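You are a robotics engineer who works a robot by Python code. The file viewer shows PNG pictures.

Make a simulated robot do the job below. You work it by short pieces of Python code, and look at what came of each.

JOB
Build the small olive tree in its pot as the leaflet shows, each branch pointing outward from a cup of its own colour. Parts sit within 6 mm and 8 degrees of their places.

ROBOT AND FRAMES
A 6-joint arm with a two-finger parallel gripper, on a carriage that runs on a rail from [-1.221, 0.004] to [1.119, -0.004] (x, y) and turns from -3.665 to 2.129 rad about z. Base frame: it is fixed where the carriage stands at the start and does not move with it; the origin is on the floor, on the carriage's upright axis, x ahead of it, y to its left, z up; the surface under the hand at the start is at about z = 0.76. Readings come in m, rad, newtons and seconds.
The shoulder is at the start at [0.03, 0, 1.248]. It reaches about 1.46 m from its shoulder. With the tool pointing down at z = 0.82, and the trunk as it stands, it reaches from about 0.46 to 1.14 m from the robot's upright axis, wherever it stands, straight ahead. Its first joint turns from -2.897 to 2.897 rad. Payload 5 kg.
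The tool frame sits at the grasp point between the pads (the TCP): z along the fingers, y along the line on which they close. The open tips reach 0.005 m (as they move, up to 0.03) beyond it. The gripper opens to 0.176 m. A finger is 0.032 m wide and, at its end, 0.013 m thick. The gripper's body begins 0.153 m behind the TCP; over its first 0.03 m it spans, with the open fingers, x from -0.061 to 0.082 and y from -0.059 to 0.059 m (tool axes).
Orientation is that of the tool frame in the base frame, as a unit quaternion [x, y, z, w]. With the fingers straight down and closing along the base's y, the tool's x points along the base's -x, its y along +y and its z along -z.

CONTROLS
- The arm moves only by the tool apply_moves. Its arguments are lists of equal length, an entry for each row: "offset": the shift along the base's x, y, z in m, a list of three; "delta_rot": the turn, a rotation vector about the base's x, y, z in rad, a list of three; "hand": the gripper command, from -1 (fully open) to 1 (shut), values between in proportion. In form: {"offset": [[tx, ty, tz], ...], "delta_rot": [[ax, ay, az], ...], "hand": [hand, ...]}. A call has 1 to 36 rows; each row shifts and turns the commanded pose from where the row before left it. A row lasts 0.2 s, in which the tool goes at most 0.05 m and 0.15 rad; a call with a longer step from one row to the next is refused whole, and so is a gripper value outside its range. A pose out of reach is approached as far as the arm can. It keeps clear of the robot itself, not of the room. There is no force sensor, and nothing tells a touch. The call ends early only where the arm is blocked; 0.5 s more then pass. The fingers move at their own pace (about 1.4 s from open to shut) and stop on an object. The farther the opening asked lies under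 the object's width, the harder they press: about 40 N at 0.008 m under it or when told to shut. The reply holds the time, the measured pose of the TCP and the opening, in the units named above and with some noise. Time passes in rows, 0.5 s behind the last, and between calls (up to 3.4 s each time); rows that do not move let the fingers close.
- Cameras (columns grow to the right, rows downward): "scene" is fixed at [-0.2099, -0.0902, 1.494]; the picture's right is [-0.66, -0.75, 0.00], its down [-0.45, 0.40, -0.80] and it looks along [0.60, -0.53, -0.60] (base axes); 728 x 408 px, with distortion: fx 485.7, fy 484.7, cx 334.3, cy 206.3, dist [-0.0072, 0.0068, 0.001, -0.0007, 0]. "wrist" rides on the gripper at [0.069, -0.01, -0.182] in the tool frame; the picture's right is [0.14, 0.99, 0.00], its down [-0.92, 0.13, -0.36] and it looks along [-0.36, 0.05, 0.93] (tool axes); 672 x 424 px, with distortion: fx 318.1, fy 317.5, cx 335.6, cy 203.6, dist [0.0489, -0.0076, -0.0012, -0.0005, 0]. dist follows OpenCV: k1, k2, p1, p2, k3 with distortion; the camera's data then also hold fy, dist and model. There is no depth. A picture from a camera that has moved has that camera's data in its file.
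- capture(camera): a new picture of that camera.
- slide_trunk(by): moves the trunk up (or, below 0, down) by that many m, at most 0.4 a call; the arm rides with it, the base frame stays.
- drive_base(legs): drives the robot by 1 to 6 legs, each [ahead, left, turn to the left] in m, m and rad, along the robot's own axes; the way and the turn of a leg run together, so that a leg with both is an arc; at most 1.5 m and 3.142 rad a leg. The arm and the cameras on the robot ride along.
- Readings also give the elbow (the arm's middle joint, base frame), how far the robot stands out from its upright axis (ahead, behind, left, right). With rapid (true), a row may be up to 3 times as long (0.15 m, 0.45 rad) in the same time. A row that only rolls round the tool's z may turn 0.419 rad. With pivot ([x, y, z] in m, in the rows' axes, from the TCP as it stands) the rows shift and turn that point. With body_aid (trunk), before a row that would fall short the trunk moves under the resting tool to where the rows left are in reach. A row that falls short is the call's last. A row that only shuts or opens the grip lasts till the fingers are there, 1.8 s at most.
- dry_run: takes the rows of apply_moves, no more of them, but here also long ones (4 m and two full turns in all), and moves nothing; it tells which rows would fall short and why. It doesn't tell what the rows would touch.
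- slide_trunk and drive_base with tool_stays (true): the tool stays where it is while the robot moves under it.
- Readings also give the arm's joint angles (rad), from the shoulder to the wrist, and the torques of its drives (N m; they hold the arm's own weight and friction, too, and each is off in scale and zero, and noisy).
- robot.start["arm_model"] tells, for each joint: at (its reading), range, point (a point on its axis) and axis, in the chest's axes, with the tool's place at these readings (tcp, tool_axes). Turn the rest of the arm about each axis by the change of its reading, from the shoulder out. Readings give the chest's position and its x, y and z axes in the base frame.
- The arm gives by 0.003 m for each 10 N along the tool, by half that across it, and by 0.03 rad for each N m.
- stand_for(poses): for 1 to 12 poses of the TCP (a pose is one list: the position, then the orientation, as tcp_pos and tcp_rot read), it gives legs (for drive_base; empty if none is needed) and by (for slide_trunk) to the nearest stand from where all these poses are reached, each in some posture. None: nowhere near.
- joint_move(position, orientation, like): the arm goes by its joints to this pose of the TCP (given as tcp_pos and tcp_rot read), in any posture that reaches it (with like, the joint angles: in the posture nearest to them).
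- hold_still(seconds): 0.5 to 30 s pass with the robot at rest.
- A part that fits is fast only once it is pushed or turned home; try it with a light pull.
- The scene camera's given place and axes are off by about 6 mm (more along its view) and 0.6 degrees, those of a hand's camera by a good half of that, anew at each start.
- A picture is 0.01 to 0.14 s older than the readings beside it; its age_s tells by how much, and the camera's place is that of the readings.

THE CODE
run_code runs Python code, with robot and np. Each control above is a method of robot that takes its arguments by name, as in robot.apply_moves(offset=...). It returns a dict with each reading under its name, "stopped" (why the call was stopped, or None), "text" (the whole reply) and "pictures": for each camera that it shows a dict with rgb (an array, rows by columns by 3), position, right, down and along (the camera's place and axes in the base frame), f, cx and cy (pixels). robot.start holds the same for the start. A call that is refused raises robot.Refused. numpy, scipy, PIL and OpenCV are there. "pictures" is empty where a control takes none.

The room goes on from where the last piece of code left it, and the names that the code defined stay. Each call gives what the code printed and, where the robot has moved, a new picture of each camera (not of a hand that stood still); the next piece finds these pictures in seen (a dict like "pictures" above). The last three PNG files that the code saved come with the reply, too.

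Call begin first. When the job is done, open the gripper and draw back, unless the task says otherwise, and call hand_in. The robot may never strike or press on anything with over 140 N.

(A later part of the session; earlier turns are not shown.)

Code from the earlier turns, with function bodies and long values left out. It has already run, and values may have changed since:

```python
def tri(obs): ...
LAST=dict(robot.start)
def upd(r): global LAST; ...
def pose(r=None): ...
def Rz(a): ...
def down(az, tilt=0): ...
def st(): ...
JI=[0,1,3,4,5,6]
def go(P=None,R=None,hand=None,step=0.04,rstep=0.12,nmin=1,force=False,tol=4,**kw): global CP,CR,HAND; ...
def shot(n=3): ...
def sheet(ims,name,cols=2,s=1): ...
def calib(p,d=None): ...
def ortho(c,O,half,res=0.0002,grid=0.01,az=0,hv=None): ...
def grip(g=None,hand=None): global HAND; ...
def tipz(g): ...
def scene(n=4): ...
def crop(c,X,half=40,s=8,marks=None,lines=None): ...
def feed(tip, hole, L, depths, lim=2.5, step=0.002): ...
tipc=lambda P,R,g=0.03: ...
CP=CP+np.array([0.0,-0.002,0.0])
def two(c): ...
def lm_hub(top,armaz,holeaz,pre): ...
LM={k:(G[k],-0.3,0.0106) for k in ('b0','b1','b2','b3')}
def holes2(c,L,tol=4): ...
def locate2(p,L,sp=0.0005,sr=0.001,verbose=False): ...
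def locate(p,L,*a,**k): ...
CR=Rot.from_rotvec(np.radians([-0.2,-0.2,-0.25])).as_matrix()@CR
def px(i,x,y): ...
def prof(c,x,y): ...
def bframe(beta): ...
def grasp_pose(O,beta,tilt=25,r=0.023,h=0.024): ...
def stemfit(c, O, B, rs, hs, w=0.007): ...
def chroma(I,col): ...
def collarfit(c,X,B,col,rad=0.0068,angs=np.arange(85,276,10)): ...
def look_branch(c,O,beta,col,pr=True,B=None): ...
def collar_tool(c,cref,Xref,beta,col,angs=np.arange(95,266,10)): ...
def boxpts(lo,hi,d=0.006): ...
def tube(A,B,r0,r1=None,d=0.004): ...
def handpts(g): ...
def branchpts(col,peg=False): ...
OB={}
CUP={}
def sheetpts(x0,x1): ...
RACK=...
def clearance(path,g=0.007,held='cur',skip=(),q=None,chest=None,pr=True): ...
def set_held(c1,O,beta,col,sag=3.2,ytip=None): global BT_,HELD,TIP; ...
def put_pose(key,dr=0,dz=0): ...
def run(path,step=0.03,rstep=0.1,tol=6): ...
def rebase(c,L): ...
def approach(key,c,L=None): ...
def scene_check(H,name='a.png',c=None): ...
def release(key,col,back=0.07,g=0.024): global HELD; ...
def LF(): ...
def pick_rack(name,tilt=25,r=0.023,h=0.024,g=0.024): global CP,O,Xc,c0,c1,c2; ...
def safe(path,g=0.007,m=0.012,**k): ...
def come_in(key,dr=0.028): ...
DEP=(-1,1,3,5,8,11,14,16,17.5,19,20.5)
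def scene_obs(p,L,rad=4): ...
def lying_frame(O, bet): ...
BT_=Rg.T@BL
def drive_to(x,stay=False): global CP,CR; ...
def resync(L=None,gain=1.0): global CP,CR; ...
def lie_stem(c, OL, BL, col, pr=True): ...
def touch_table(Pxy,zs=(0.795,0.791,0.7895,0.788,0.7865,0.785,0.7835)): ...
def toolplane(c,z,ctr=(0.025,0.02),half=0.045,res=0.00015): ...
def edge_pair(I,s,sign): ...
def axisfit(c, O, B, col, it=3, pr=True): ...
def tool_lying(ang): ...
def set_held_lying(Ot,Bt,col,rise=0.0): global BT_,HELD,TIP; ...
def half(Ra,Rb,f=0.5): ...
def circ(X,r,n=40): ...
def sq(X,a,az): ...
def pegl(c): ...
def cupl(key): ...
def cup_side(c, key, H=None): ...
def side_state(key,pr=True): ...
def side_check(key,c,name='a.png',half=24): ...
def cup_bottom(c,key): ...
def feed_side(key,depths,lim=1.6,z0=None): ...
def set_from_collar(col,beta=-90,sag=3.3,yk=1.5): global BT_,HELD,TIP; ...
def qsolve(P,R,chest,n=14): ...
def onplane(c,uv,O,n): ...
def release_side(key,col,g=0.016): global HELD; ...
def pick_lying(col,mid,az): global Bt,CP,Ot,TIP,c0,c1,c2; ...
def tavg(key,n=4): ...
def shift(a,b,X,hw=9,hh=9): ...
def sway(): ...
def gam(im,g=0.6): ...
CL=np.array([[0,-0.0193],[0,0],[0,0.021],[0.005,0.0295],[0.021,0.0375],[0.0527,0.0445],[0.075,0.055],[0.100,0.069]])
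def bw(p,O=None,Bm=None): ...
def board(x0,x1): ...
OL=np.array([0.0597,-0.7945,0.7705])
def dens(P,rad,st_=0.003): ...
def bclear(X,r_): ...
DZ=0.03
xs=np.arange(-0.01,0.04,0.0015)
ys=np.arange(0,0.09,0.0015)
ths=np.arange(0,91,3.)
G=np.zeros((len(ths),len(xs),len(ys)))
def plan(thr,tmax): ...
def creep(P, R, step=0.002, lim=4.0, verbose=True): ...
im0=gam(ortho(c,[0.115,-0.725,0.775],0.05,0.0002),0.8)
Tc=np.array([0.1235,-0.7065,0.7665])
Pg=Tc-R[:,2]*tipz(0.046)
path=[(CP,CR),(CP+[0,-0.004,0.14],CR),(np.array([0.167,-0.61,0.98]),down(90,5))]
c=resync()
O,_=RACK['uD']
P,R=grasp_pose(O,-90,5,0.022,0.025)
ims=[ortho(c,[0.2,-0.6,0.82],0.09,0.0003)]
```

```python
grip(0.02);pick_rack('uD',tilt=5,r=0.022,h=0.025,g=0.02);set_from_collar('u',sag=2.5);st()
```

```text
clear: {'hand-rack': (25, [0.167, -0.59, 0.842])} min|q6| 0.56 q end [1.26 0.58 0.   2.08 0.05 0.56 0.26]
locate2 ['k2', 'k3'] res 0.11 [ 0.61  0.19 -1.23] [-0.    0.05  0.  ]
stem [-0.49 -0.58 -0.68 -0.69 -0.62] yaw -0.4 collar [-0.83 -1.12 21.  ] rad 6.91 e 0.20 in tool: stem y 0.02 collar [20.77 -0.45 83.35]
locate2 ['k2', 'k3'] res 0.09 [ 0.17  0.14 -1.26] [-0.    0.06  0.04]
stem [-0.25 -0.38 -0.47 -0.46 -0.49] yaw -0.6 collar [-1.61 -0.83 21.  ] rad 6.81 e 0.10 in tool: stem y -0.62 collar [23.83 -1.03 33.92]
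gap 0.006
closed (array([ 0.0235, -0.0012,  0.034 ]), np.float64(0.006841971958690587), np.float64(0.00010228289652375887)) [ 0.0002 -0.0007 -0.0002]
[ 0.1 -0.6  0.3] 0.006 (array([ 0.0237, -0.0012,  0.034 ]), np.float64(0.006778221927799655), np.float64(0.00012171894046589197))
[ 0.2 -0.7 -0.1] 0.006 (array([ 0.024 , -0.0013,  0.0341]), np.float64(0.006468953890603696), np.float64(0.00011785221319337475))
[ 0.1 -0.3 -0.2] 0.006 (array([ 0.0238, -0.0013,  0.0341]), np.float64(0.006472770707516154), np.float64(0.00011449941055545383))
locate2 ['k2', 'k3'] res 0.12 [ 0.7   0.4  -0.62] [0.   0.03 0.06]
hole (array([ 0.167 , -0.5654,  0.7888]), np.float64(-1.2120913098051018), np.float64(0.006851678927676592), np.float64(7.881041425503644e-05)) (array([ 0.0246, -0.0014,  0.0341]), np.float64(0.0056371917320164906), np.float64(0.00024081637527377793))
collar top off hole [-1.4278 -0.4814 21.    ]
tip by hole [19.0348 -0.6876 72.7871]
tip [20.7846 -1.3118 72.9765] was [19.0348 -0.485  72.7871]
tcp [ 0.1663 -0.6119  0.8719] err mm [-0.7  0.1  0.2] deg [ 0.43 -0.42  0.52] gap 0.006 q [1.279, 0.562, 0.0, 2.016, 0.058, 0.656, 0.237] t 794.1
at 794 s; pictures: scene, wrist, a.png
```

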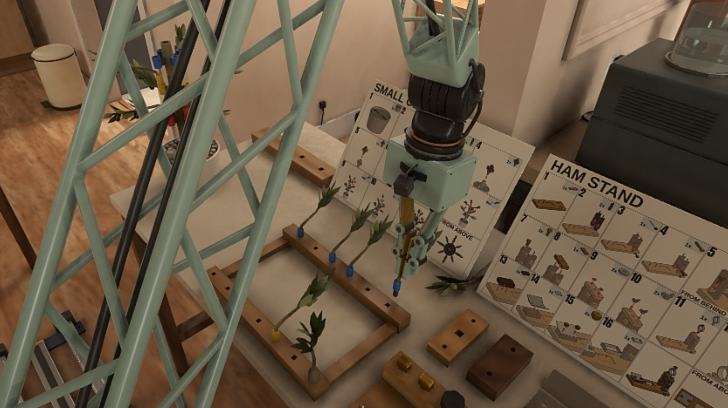

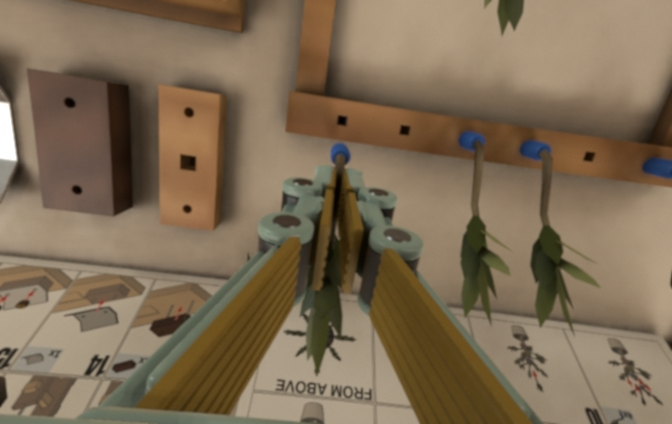

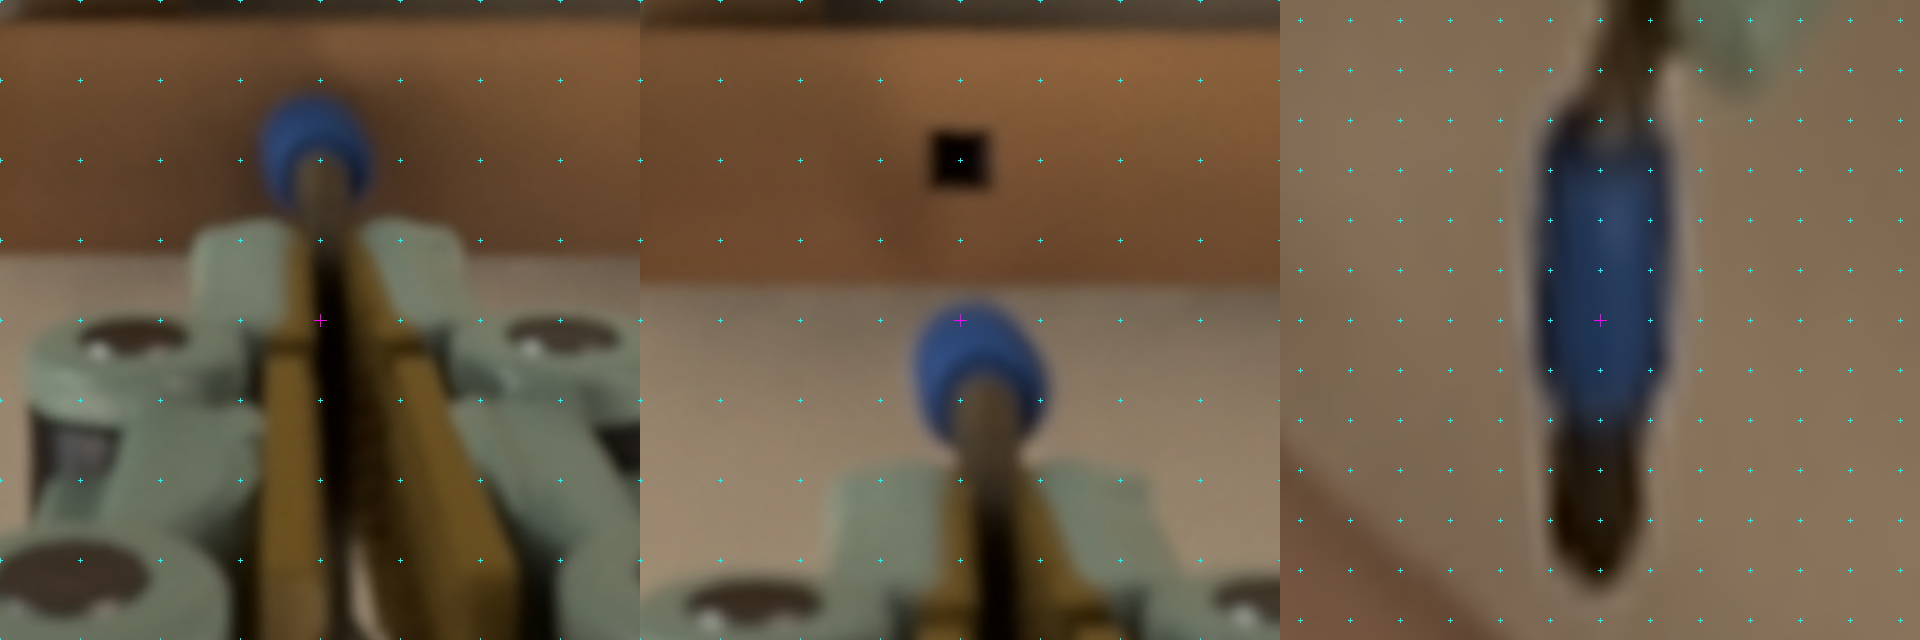

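```python
TIP=np.array([0.0191,-0.0006,0.0728]);HELD=TIP+(branchpts('u',True)+[0,0,.018])@BT_.T
CUP['k1']=(LM['k1'][0].copy(),-90);key='k1'
Pf,Rf=put_pose(key,0.025,0.006)
path=[(CP,CR),(np.array([0.167,-0.61,1.01]),CR),(np.array([Pf[0],Pf[1],1.01]),Rf),(Pf,Rf)];safe(path[:3],0.006);clearance(path,0.006);run(path)
c=locate2(shot(3),LF(),verbose=True);c,H,LL=approach(key,c,LF());scene_check(H,c=c)
```

```text
clear: {'held-rack': (26, [0.167, -0.612, 0.886])} min|q6| 0.67 q end [0.79 0.33 0.   2.06 0.06 0.79 0.73]
clear: {'held-rack': (7, [0.402, -0.414, 0.867]), 'held-table': (35, [0.402, -0.414, 0.867])} min|q6| 0.50 q end [0.79 0.51 0.   2.17 0.09 0.5  0.7 ]
locate2 ['k0', 'k1', 'k2', 'k4', 'k5', 'k6', 'k7'] res 0.17 [ 0.17  1.17 -0.85] [ 0.16 -0.05  0.21]
hole off nominal [-0.03 -0.09  0.  ] ['k0', 'k2', 'k4', 'k5', 'k6', 'k7']
 servo d [-0.55 -0.36 -1.24] a [ 0.3  -0.13  0.5 ]
 servo d [-0.61 -0.53 -0.1 ] a [ 0.45 -0.14  0.48]
 servo d [ 0.1   0.13 -0.18] a [ 0.43 -0.16  0.49]
['k0', 'k2', 'k4', 'k5', 'k6', 'k7']
at 802 s; pictures: scene, wrist, a.png
```

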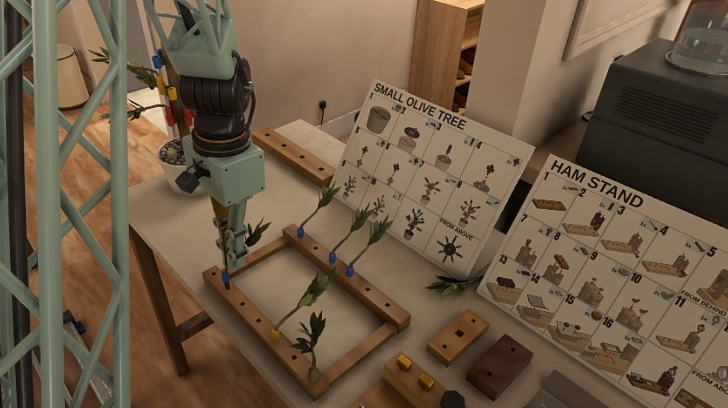

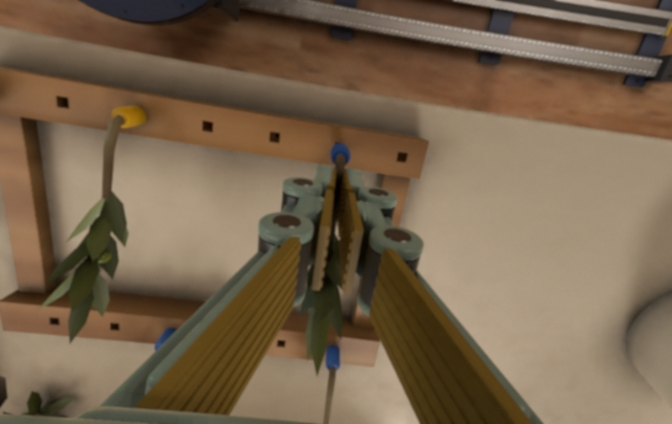

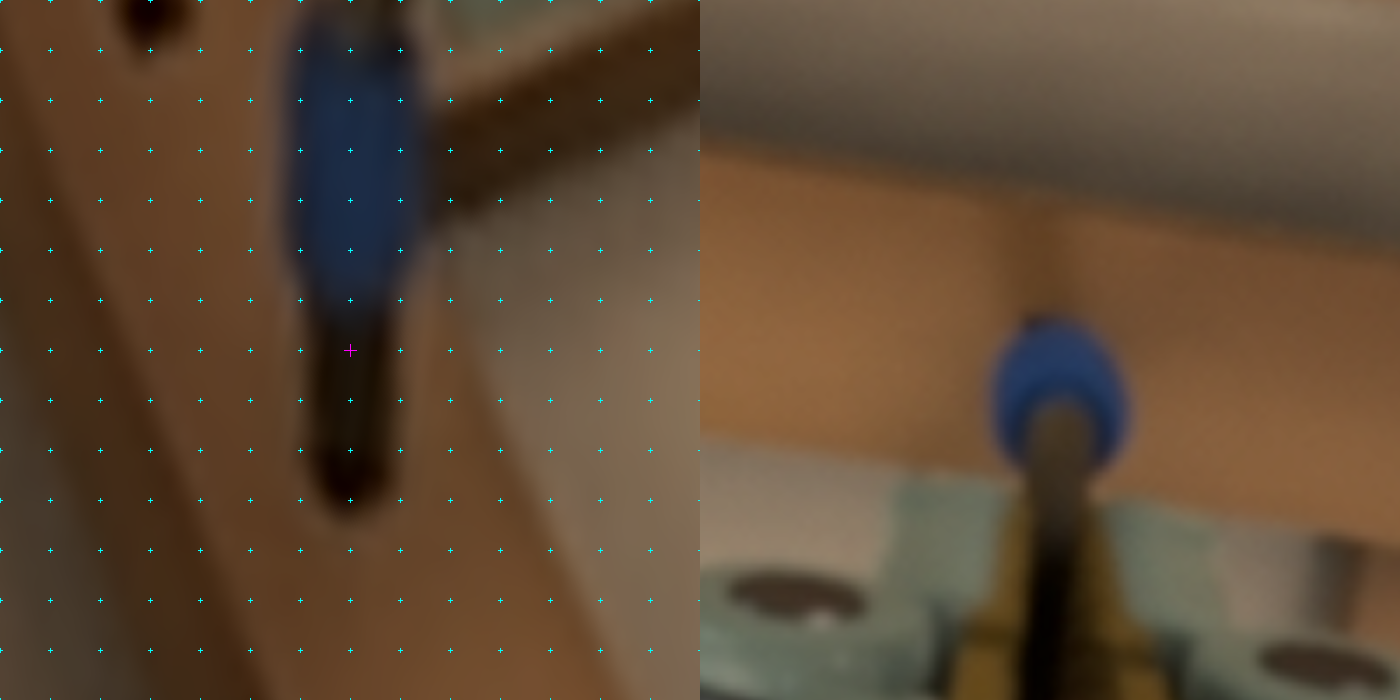

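```python
c=feed(TIP,H,LL,(-1,1,3,5,8,11,14,16,17.5,18.5),lim=1.9);scene_check(H,c=c)
```

```text
ask -1.0 tip [-0.1 -0.2  0.2] lag -0.8 a [ 0.43 -0.14  0.5 ] tq [ -2.99 -47.49 -17.88   0.3   -0.12  -0.49] 0.006
ask 1.0 tip [-0.2 -0.1 -0.9] lag 0.1 a [ 0.45 -0.14  0.49] tq [ -1.98 -46.73 -15.79   0.24  -0.36  -0.04] 0.006
ask 3.0 tip [-0.1 -0.2 -3.2] lag -0.2 a [ 0.44 -0.17  0.49] tq [ -0.08 -46.93 -14.89   0.26  -0.42  -0.12] 0.006
ask 5.0 tip [-0.1 -0.1 -4.3] lag 0.7 a [ 0.43 -0.17  0.5 ] tq [ -2.4  -45.08 -15.13   0.23  -0.53  -0.24] 0.006
ask 8.0 tip [ 0.  -0.1 -8.1] lag -0.1 a [ 0.44 -0.15  0.5 ] tq [ -0.44 -46.48 -17.85   0.34  -0.13  -0.39] 0.006
ask 11.0 tip [ -0.1  -0.  -10.3] lag 0.7 a [ 0.45 -0.12  0.51] tq [ -1.94 -47.58 -16.43   0.48  -0.11  -0.31] 0.006
ask 14.0 tip [ -0.2  -0.1 -14.1] lag -0.1 a [ 0.43 -0.12  0.52] tq [ -2.35 -48.06 -16.1    0.06  -0.49  -0.24] 0.006
ask 16.0 tip [ -0.1  -0.  -15.2] lag 0.8 a [ 0.46 -0.12  0.51] tq [ -0.97 -46.17 -14.66   0.32  -0.43  -0.11] 0.006
ask 17.5 tip [ -0.1  -0.1 -16.9] lag 0.6 a [ 0.46 -0.14  0.51] tq [ -1.56 -46.23 -14.71   0.35  -0.18  -0.14] 0.006
ask 18.5 tip [ -0.1  -0.1 -18.5] lag 0.0 a [ 0.46 -0.12  0.5 ] tq [ -1.96 -46.92 -15.74   0.11  -0.99   0.01] 0.006
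at 808 s; pictures: scene, wrist, a.png
```

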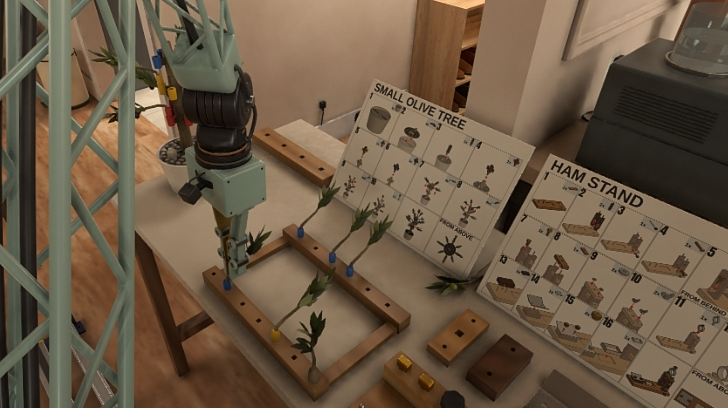

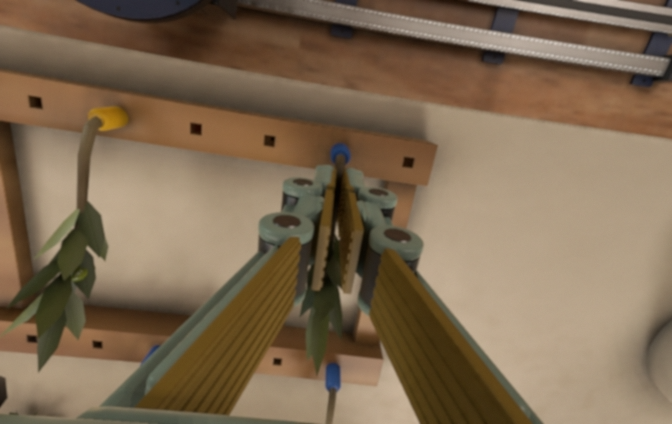

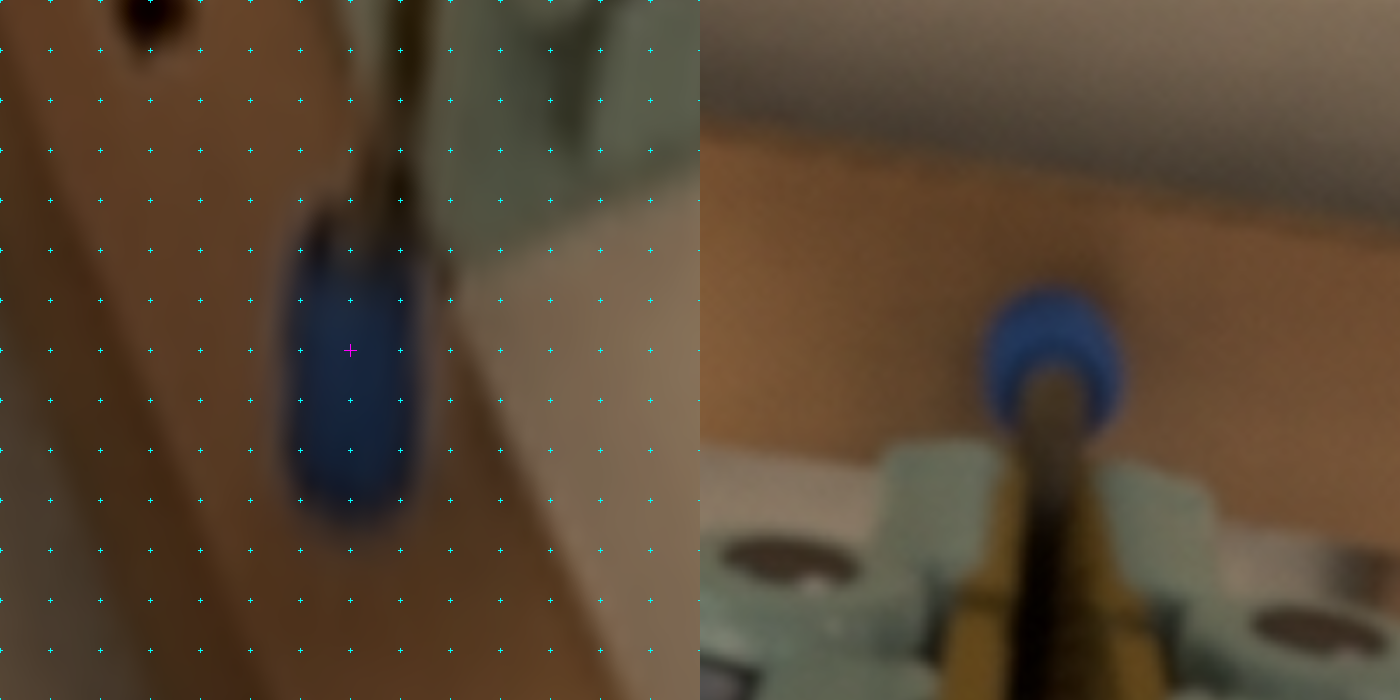

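```python
release('k1','u',back=0.09,g=0.02);OB['rack_uD']=OB.pop('br_k1');RACK['uD']=([float(x) for x in LM.pop('k1')[0]],'u');CUP.pop('k1')
R=down(86,0);Tc=np.array([0.1285,-0.7065,0.7655]);Pg=Tc-R[:,2]*tipz(0.078)
path=[(CP,CR),(CP+[0,0,0.06],CR),(np.array([0.2,-0.62,0.98]),R),(Pg+[0,0,0.1],R)];safe(path,0.02);run(path,step=0.035)
c=resync();grip(0.078);clearance([(CP,CR),(Pg,R)],0.078)
go(Pg+[0,0,0.028],R,step=0.015);c=locate2(shot(4),LF(),verbose=True);im0=gam(ortho(c,[0.125,-0.71,0.772],0.06,0.0002),0.8)
go(Pg+[0,0,0.022],R,step=0.004);ok=creep(Pg,R,lim=3);c=calib(shot(3))
sheet([im0,gam(ortho(c,[0.125,-0.71,0.772],0.06,0.0002),0.8)],'a.png',2,1)
```

```text
clear: {} min|q6| 0.64 q end [1.35 0.59 0.   1.89 0.   0.67 0.29]
locate2: none
resync [-1.3 -0.7 -0.4] [ 0.61 -0.53  0.28]
clear: {'hand-hamparts': (13, [0.128, -0.707, 0.808]), 'hand-leaflet': (12, [0.128, -0.706, 0.794]), 'hand-table': (6, [0.128, -0.706, 0.794])} min|q6| 0.51 q end [ 1.35  0.71  0.    1.93 -0.    0.51  0.29]
locate2: none
z 0.8139 tq -57.4 -20.1 ez 0.9
z 0.8120 tq -56.3 -19.3 ez 2.4
z 0.8102 tq -57.0 -18.4 ez 0.6
z 0.8084 tq -56.5 -18.6 ez 1.2
z 0.8065 tq -58.6 -16.8 ez 1.9
z 0.8047 tq -58.8 -18.0 ez 1.8
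z 0.8029 tq -56.2 -17.7 ez 2.2
z 0.8010 tq -57.3 -17.5 ez 1.8
z 0.7992 tq -57.5 -19.0 ez 4.4
z 0.7974 tq -57.5 -17.5 ez 2.7
z 0.7955 tq -58.2 -18.0 ez 2.1
z 0.7937 tq -57.6 -17.7 ez 1.7
at 825 s; pictures: scene, wrist, a.png
```

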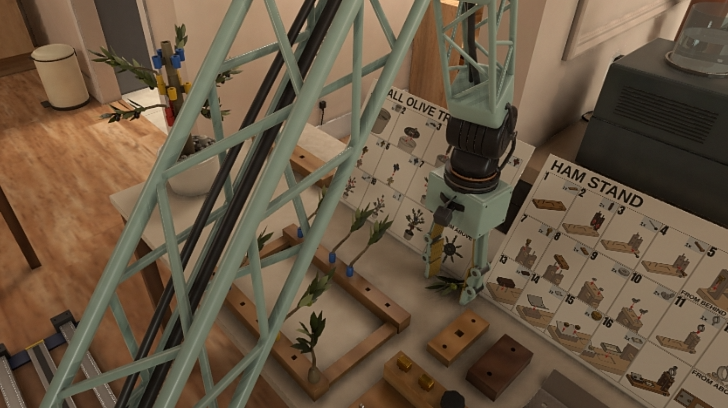

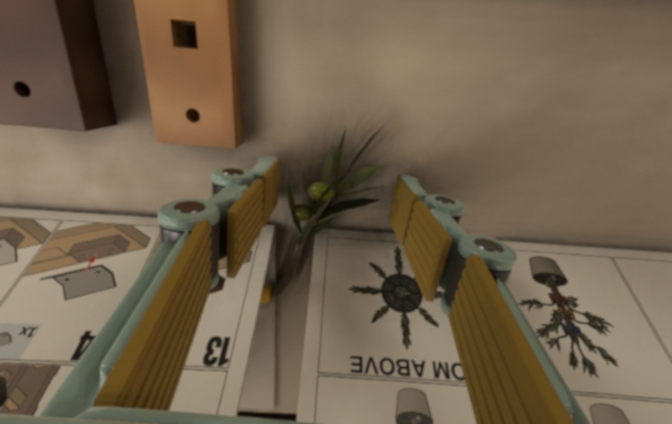

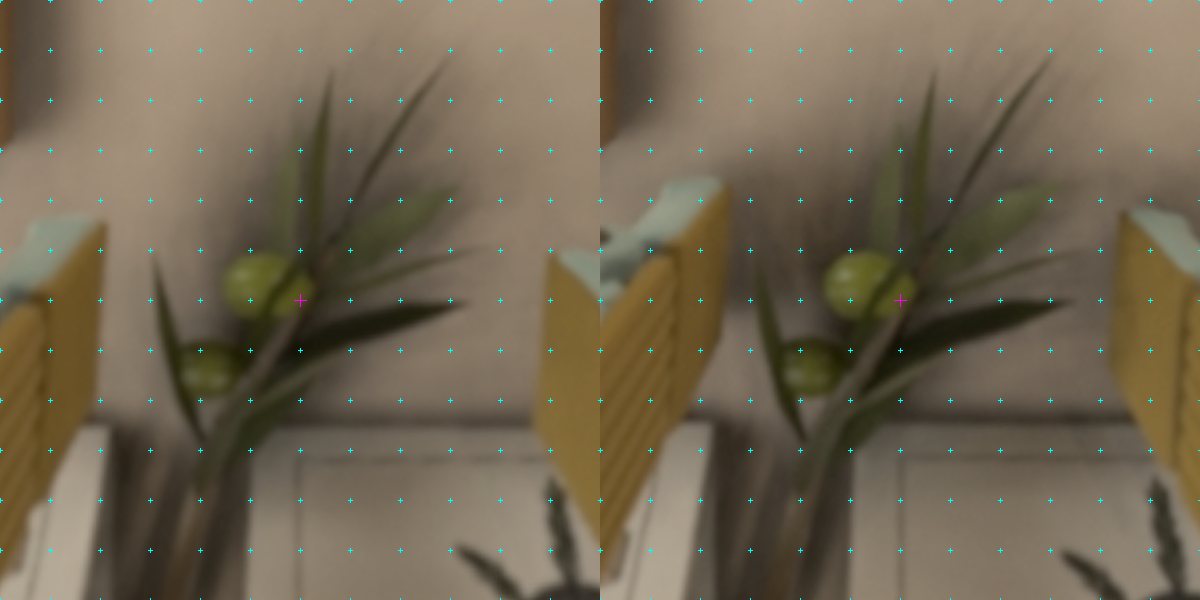

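```python
go(CP+[0.0005,0.001,-0.001],step=0.002,tol=6)
ims=[]
for g in (0.072,0.068,0.064,0.060,0.056,0.052):
    r=grip(g);upd(robot.hold_still(seconds=0.5));c=calib(shot(3));ims.append(gam(ortho(c,[0.115,-0.735,0.772],0.075,0.0003),0.8));print(g,LAST['finger_gap'])
    if LAST['finger_gap']>g+0.0015: break
sheet(ims,'a.png',3,1)
```

```text
0.072 0.0717
0.068 0.0679
0.064 0.0645
0.06 0.0645
at 830 s; pictures: scene, wrist, a.png
```

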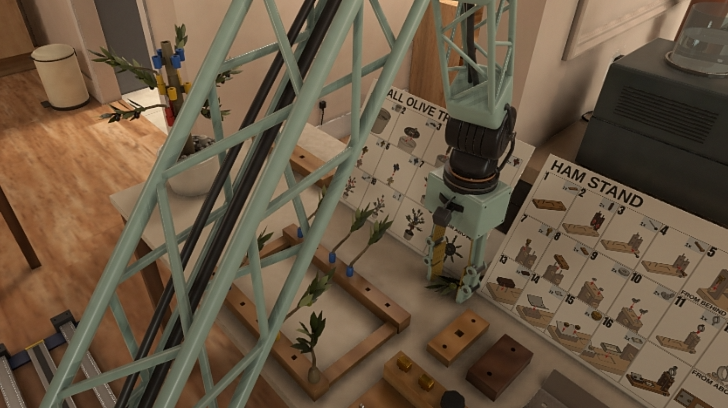

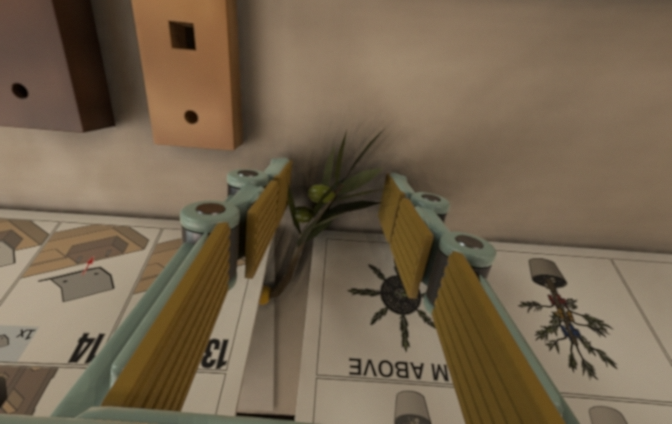

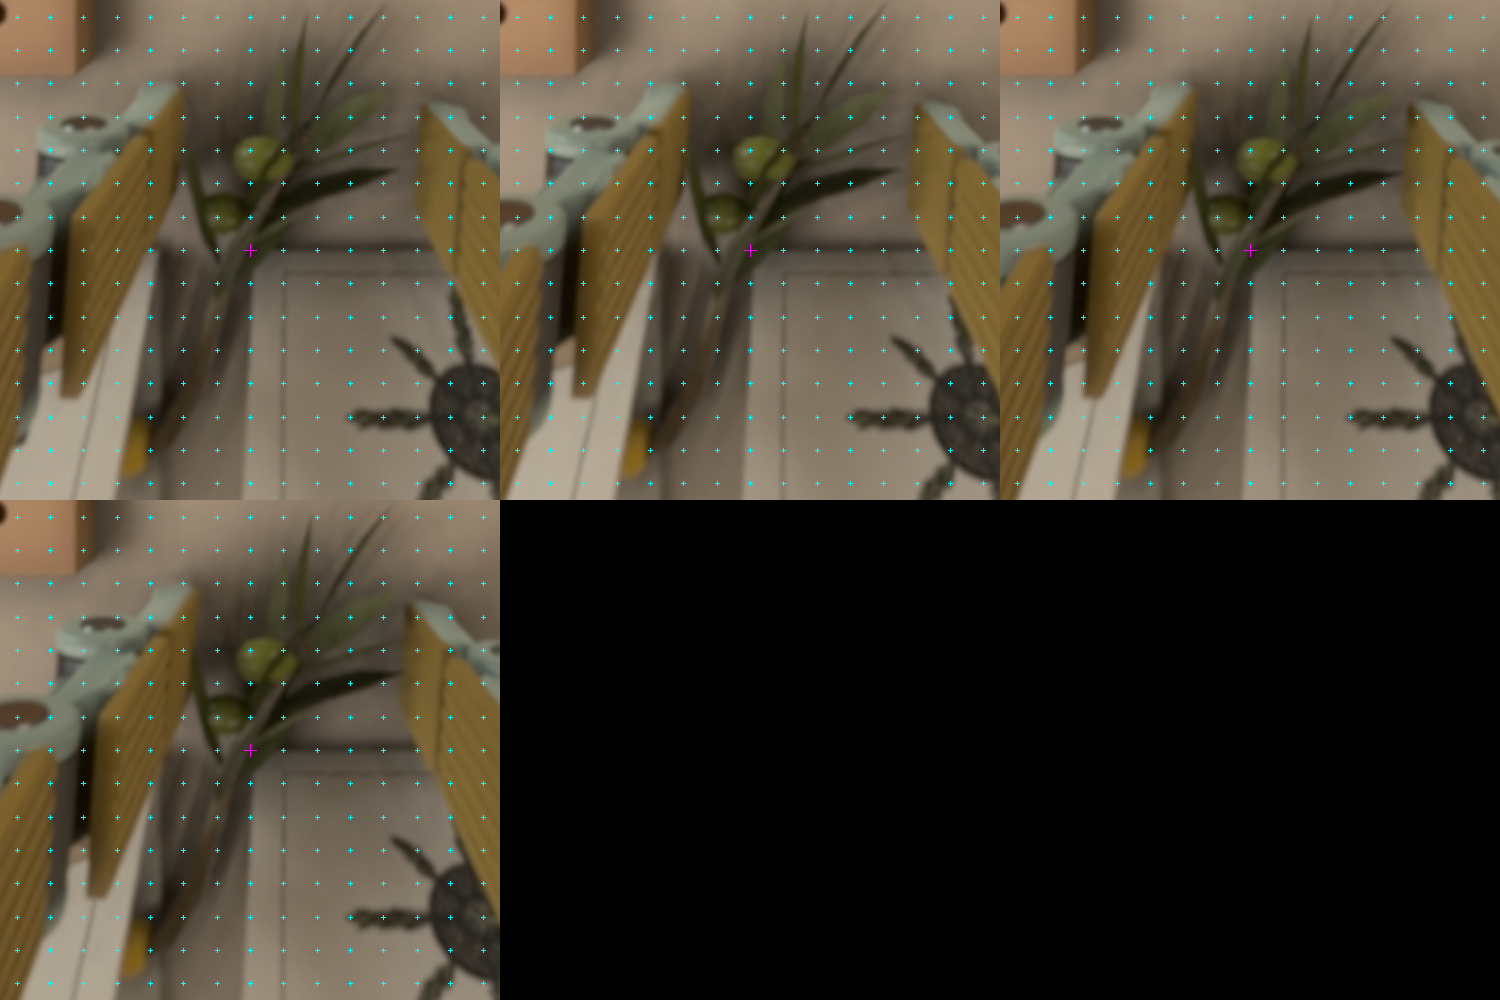

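```python
cG=c;PG,RG=CP.copy(),CR.copy();OL=OL+[0.0005,0,0]
CLt=(bw(CL)-cG['T'][0])@cG['T'][1]
def heldline(c): return [(c['T'][0]+CLt@c['T'][1].T,(0,255,0))]
def v_(c): return gam(crop(c,c['T'][0]+c['T'][1]@[-0.04,-0.015,0.022],90,3,lines=heldline(c)),0.7)
go(CP+[-0.001,0.001,0.010],step=0.002,tol=6);c=calib(shot(4));print(LAST['finger_gap'])
s2=scene(6);sheet([v_(cG),v_(c),gam(crop(s2,[0.11,-0.74,0.785],30,9,lines=heldline(c)),0.7)],'a.png',3,1)
```

```text
0.0645
at 831 s; pictures: scene, wrist, a.png
```

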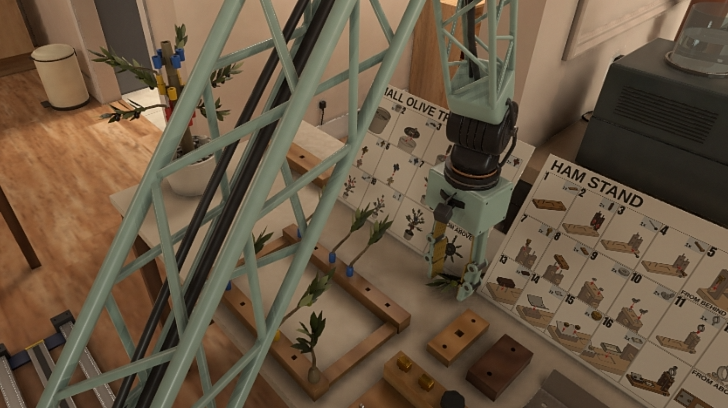

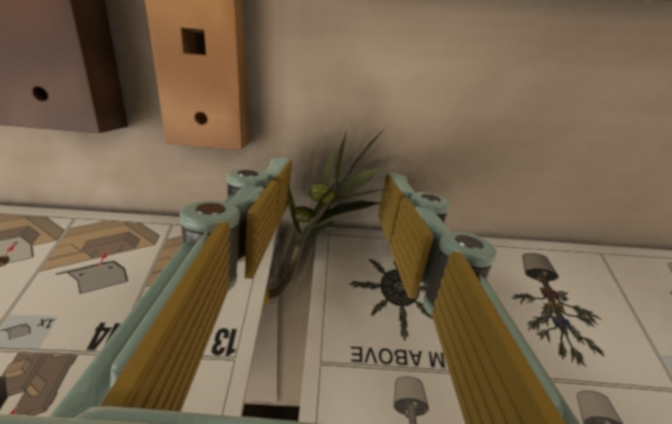

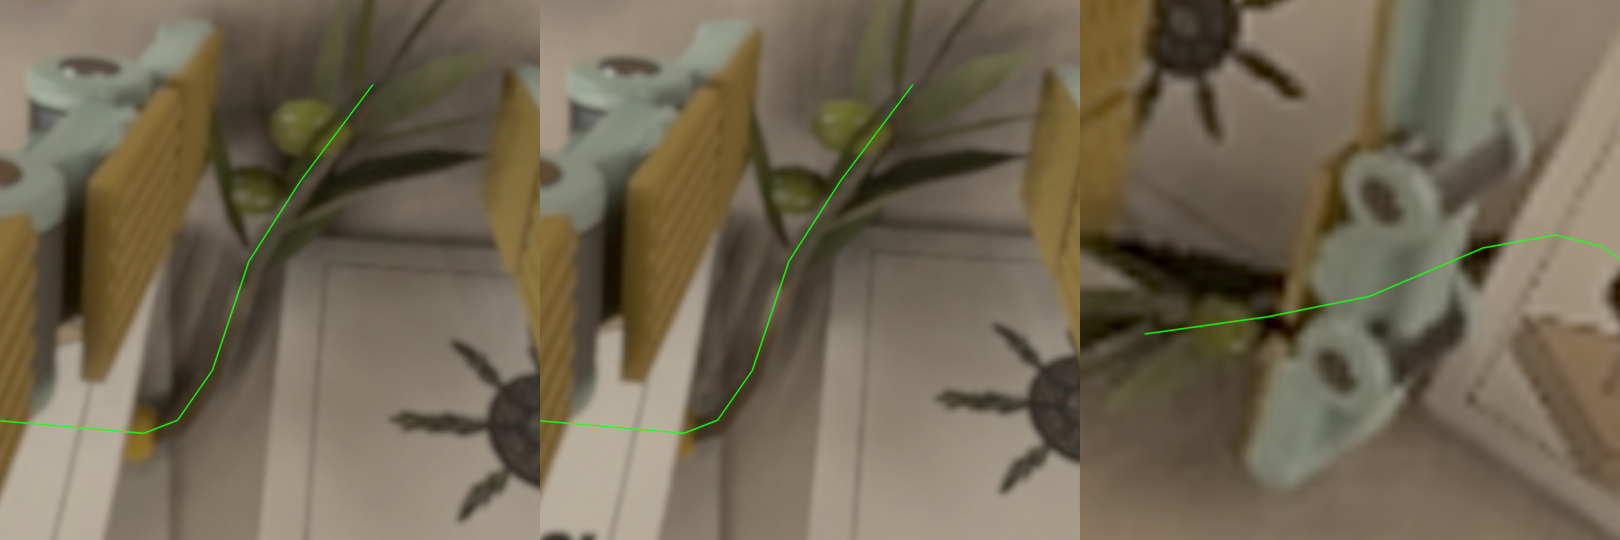

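```python
cc=[c,s2]
for nm,a,b in (('light hole',(201,118),(478,320)),('light sq',(193,41),(459,333)),('dark hole',(40,93),(505,350))):
    try: print(nm,tri([c,s2],[a,b]))
    except Exception as e: print(e)
PRE=[]
Hp=handpts(0.0645);Hp=Hp[Hp[:,2]>-0.11];Hw=cG['T'][0]+Hp@cG['T'][1].T
Hw=Hw[(Hw[:,0]<0.11)];hull=__import__('scipy.spatial',fromlist=['x']).ConvexHull(Hw);Hv=Hw[hull.vertices]
BP=dens(bw(CL),[0.005,0.007,0.0035,0.003,0.003,0.008,0.014]);K=bw([0.005,0.0295])[0]
for i,t_ in enumerate(ths):
    D=np.stack(np.meshgrid(xs,ys,[0.],indexing='ij'),-1)
    X=(BP[:,:3]-K)@Rz(t_).T+K+[0,0,DZ];Xh=((Hv-K)@Rz(t_).T+K+[0,0,DZ])[None,None]+D
    G[i]=np.minimum(bclear(X[None,None]+D,BP[:,3]),((Xh[...,1]+0.7365)*0.858+(Xh[...,2]-0.76)*0.513).min(-1)-0.001)
PL=plan(0.003,90);print([(int(ths[a]),round(xs[b_]*1e3),round(ys[c_]*1e3),float(round(G[a,b_,c_]*1e3,1))) for a,b_,c_ in PL[::3]],min(G[v] for v in PL))
```

```text
tri() takes 1 positional argument but 2 were given
tri() takes 1 positional argument but 2 were given
tri() takes 1 positional argument but 2 were given
[(0, 0, 0, 8.7), (9, 3, 3, 9.9), (18, 8, 8, 10.8), (27, 11, 12, 10.5), (36, 12, 16, 10.6), (45, 12, 21, 9.2), (54, 12, 26, 8.8), (63, 11, 28, 7.2), (72, 9, 33, 6.6), (81, 8, 38, 6.2), (84, 8, 42, 6.3), (87, 8, 46, 6.6), (87, 8, 51, 6.4), (90, 8, 56, 6.2), (90, 8, 60, 6.3), (90, 8, 64, 7.0), (90, 8, 69, 8.6), (90, 8, 74, 8.9), (90, 8, 78, 8.9), (90, 8, 82, 9.3), (90, 8, 87, 10.6)] 0.0058775193325699355
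at 831 s; pictures: none, as the robot has not moved
```

```python
for nm,a,b in (('light hole',(201,118),(477,320)),('light sq',(193,41),(459,333)),('dark hole',(40,93),(505,350))):
    X,e=tri([(c,*a),(s2,*b)]);print(nm,X,np.round(e,1).tolist())
off0=cG['T'][0]-PG
def plpose(v,extra=0.0):
    t_,dx,dy=ths[v[0]],xs[v[1]],ys[v[2]]
    return (cG['T'][0]-K)@Rz(t_).T+K+[dx,dy-extra*0.598,DZ+extra]-off0,Rz(t_)@RG
go(*plpose(PL[0]),step=0.003,tol=6);c=calib(shot(3));ims=[v_(c)];print((c['T'][0]-CP-off0)*1000)
for i in (3,6,9):
    go(*plpose(PL[i]),step=0.004,rstep=0.04,tol=6);c=calib(shot(3));ims.append(v_(c));print((c['T'][0]-CP-off0)*1000,LAST['finger_gap'])
sheet(ims,'a.png',2,1)
```

```text
light hole [ 0.0385 -0.6651  0.7783] [[-3.8, 3.8], [-1.8, 0.4]]
light sq [ 0.0411 -0.6199  0.7785] [[0.3, -0.3], [0.1, 0.0]]
dark hole [-0.0383 -0.6498  0.7873] [[7.8, -8.7], [3.4, -1.6]]
[-0.4628  1.1775 -0.2973]
[-0.3353  0.9878 -0.1376] 0.0645
[0.1624 1.0217 0.001 ] 0.0645
[-1.3723  1.8312 -0.1513] 0.0645
at 837 s; pictures: scene, wrist, a.png
```

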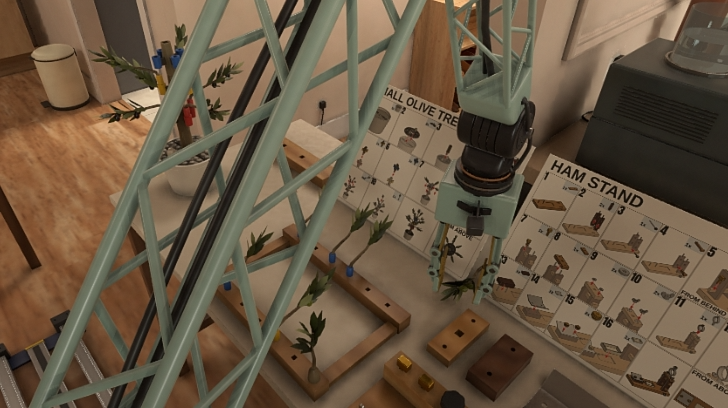

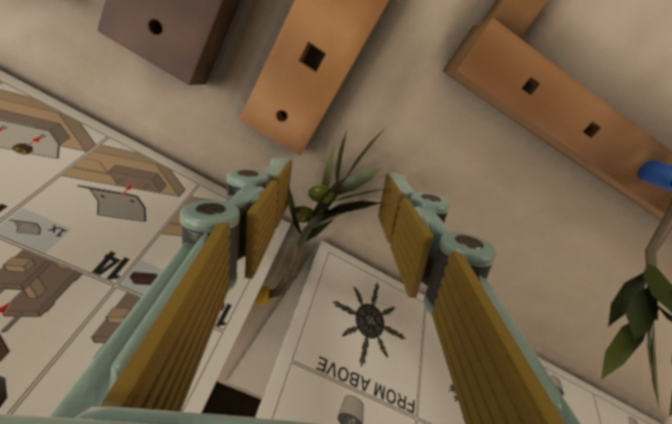

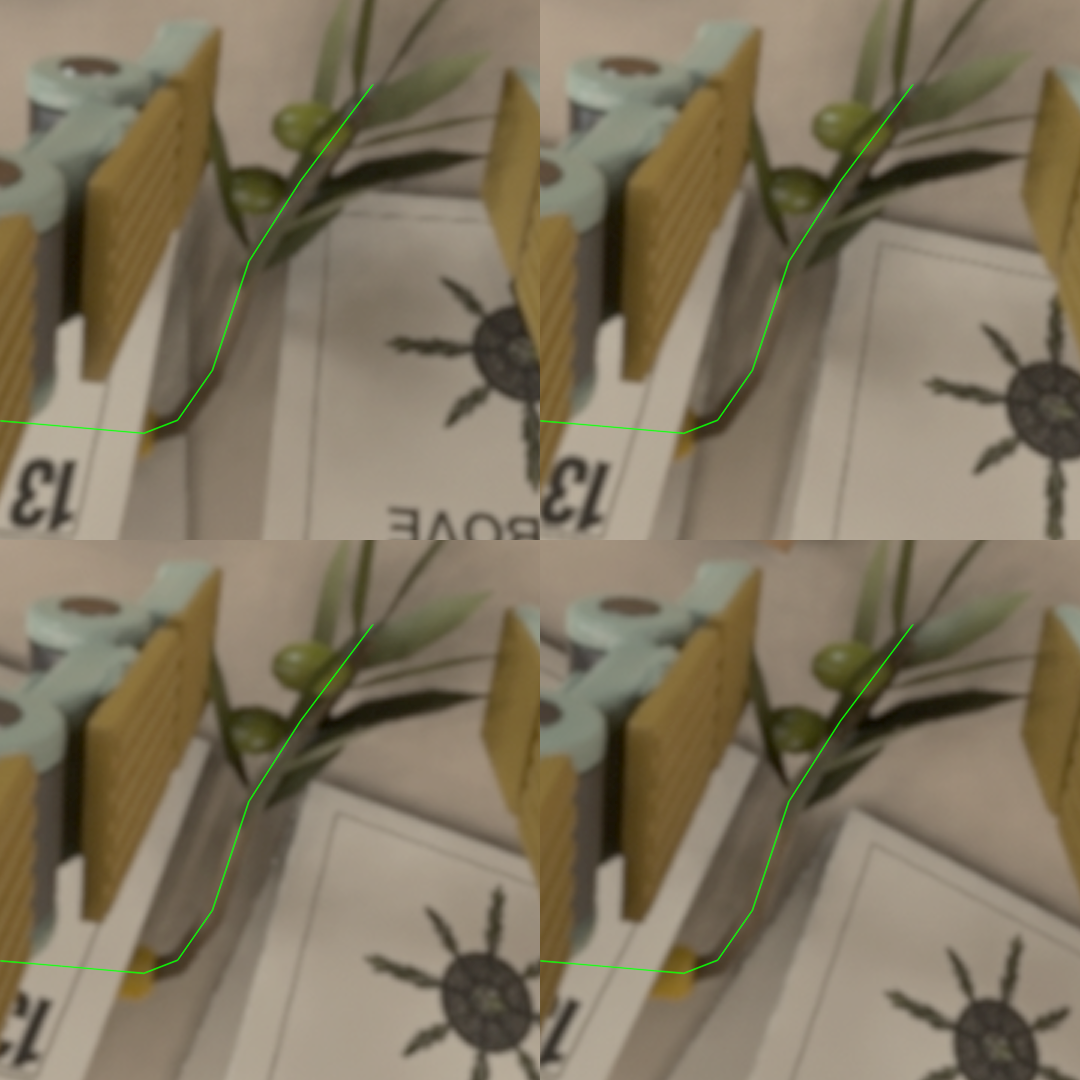

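```python
print(tri([(cG,20,90),(c,156,26)]))
def edges_(): 
    t=np.linspace(0,0.12,7);return [(np.stack([np.full(7,x_),-0.7365-t*0.513,0.76+t*0.858],1),(255,0,255)) for x_ in (0.087,0.115)]
def v2_(c): return gam(crop(c,c['T'][0]+c['T'][1]@[-0.07,-0.05,0.022],70,4,lines=heldline(c)+edges_()),0.7)
ims=[]
for i,ex in ((12,0.008),(15,0.015),(18,0.015),(21,0.015),(24,0.015)):
    go(*plpose(PL[i],ex),step=0.004,rstep=0.04,tol=6);c=calib(shot(3));ims.append(v2_(c));print((c['T'][0]-CP-off0)*1000,LAST['finger_gap'])
ims.append(gam(crop(scene(6),[0.1,-0.76,0.81],28,10,lines=heldline(c)+edges_()),0.7))
sheet(ims,'a.png',3,1)
```

```text
(array([-0.0451, -0.6549,  0.7858]), [array([-0.0395, -1.0986]), array([-0.4932,  0.8446])])
[-1.7721  1.855  -0.9479] 0.0645
[-0.2912  1.3289 -0.1303] 0.0645
[-1.2507  0.5755  0.3249] 0.0645
[-1.2026  0.7526  0.3839] 0.0645
[-1.4564  1.6529  0.7131] 0.0645
at 843 s; pictures: scene, wrist, a.png
```

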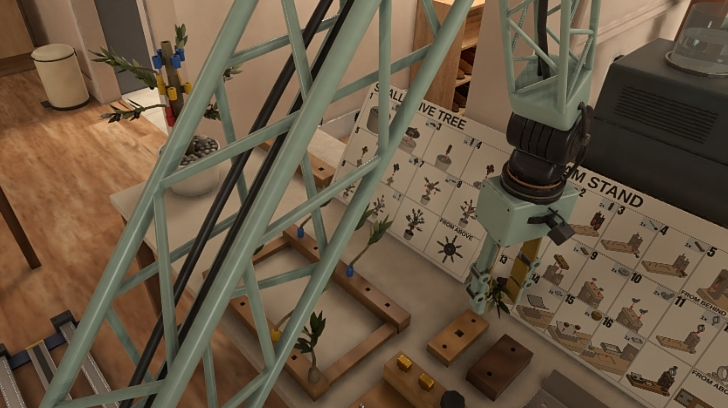

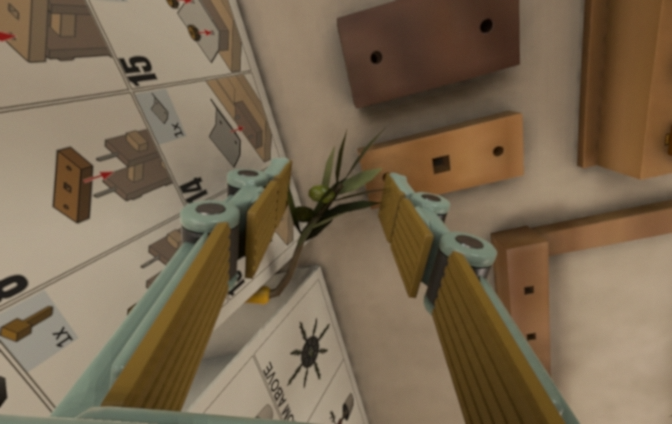

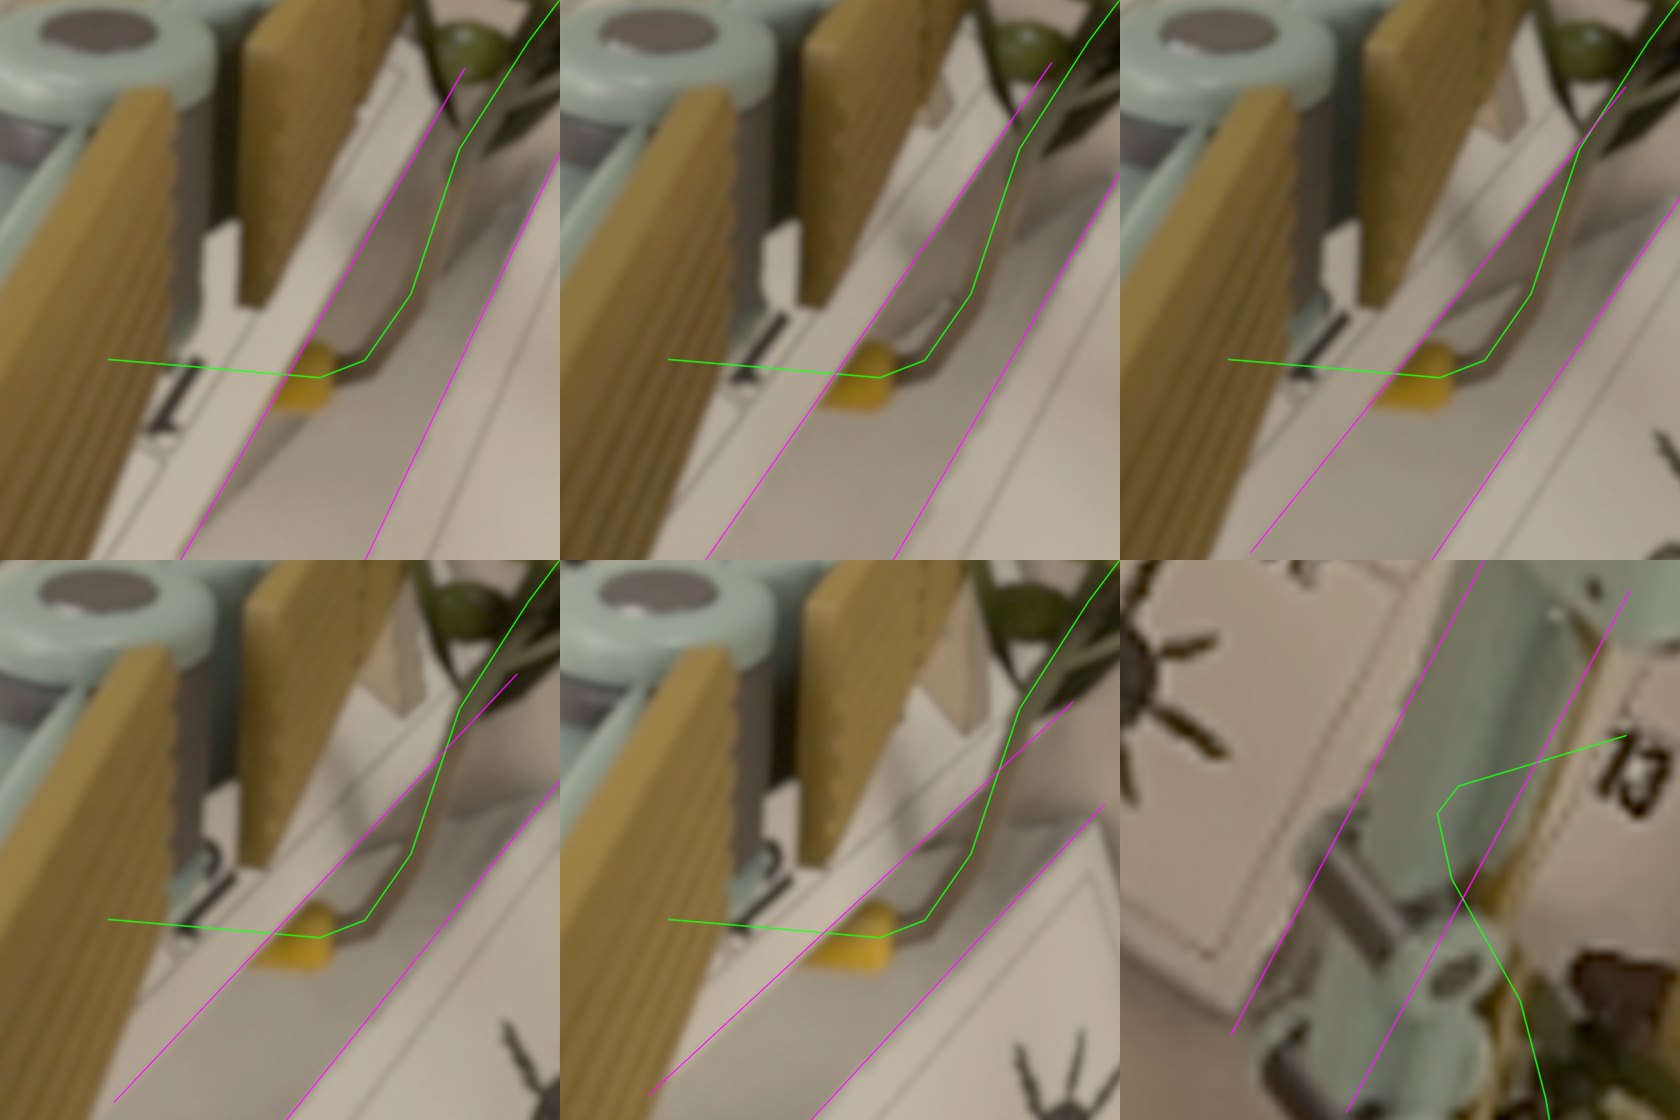

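```python
ims=[]
for i in (27,31,36,42,50,len(PL)-1):
    go(*plpose(PL[i],0.015),step=0.003,rstep=0.04,tol=6);c=calib(shot(3));ims.append(v2_(c));print((c['T'][0]-CP-off0)*1000,LAST['finger_gap'])
sheet(ims,'a.png',3,1)
```

```text
[-1.3774  0.8622  0.3513] 0.0645
[-0.4158  0.405  -0.3012] 0.0645
[-1.7373  1.9797  1.1588] 0.0645
[-0.5151  1.7684 -0.0251] 0.0645
[-1.0908  1.2813 -0.5111] 0.0645
[-1.5317 -0.0273 -0.4917] 0.0645
at 849 s; pictures: scene, wrist, a.png
```

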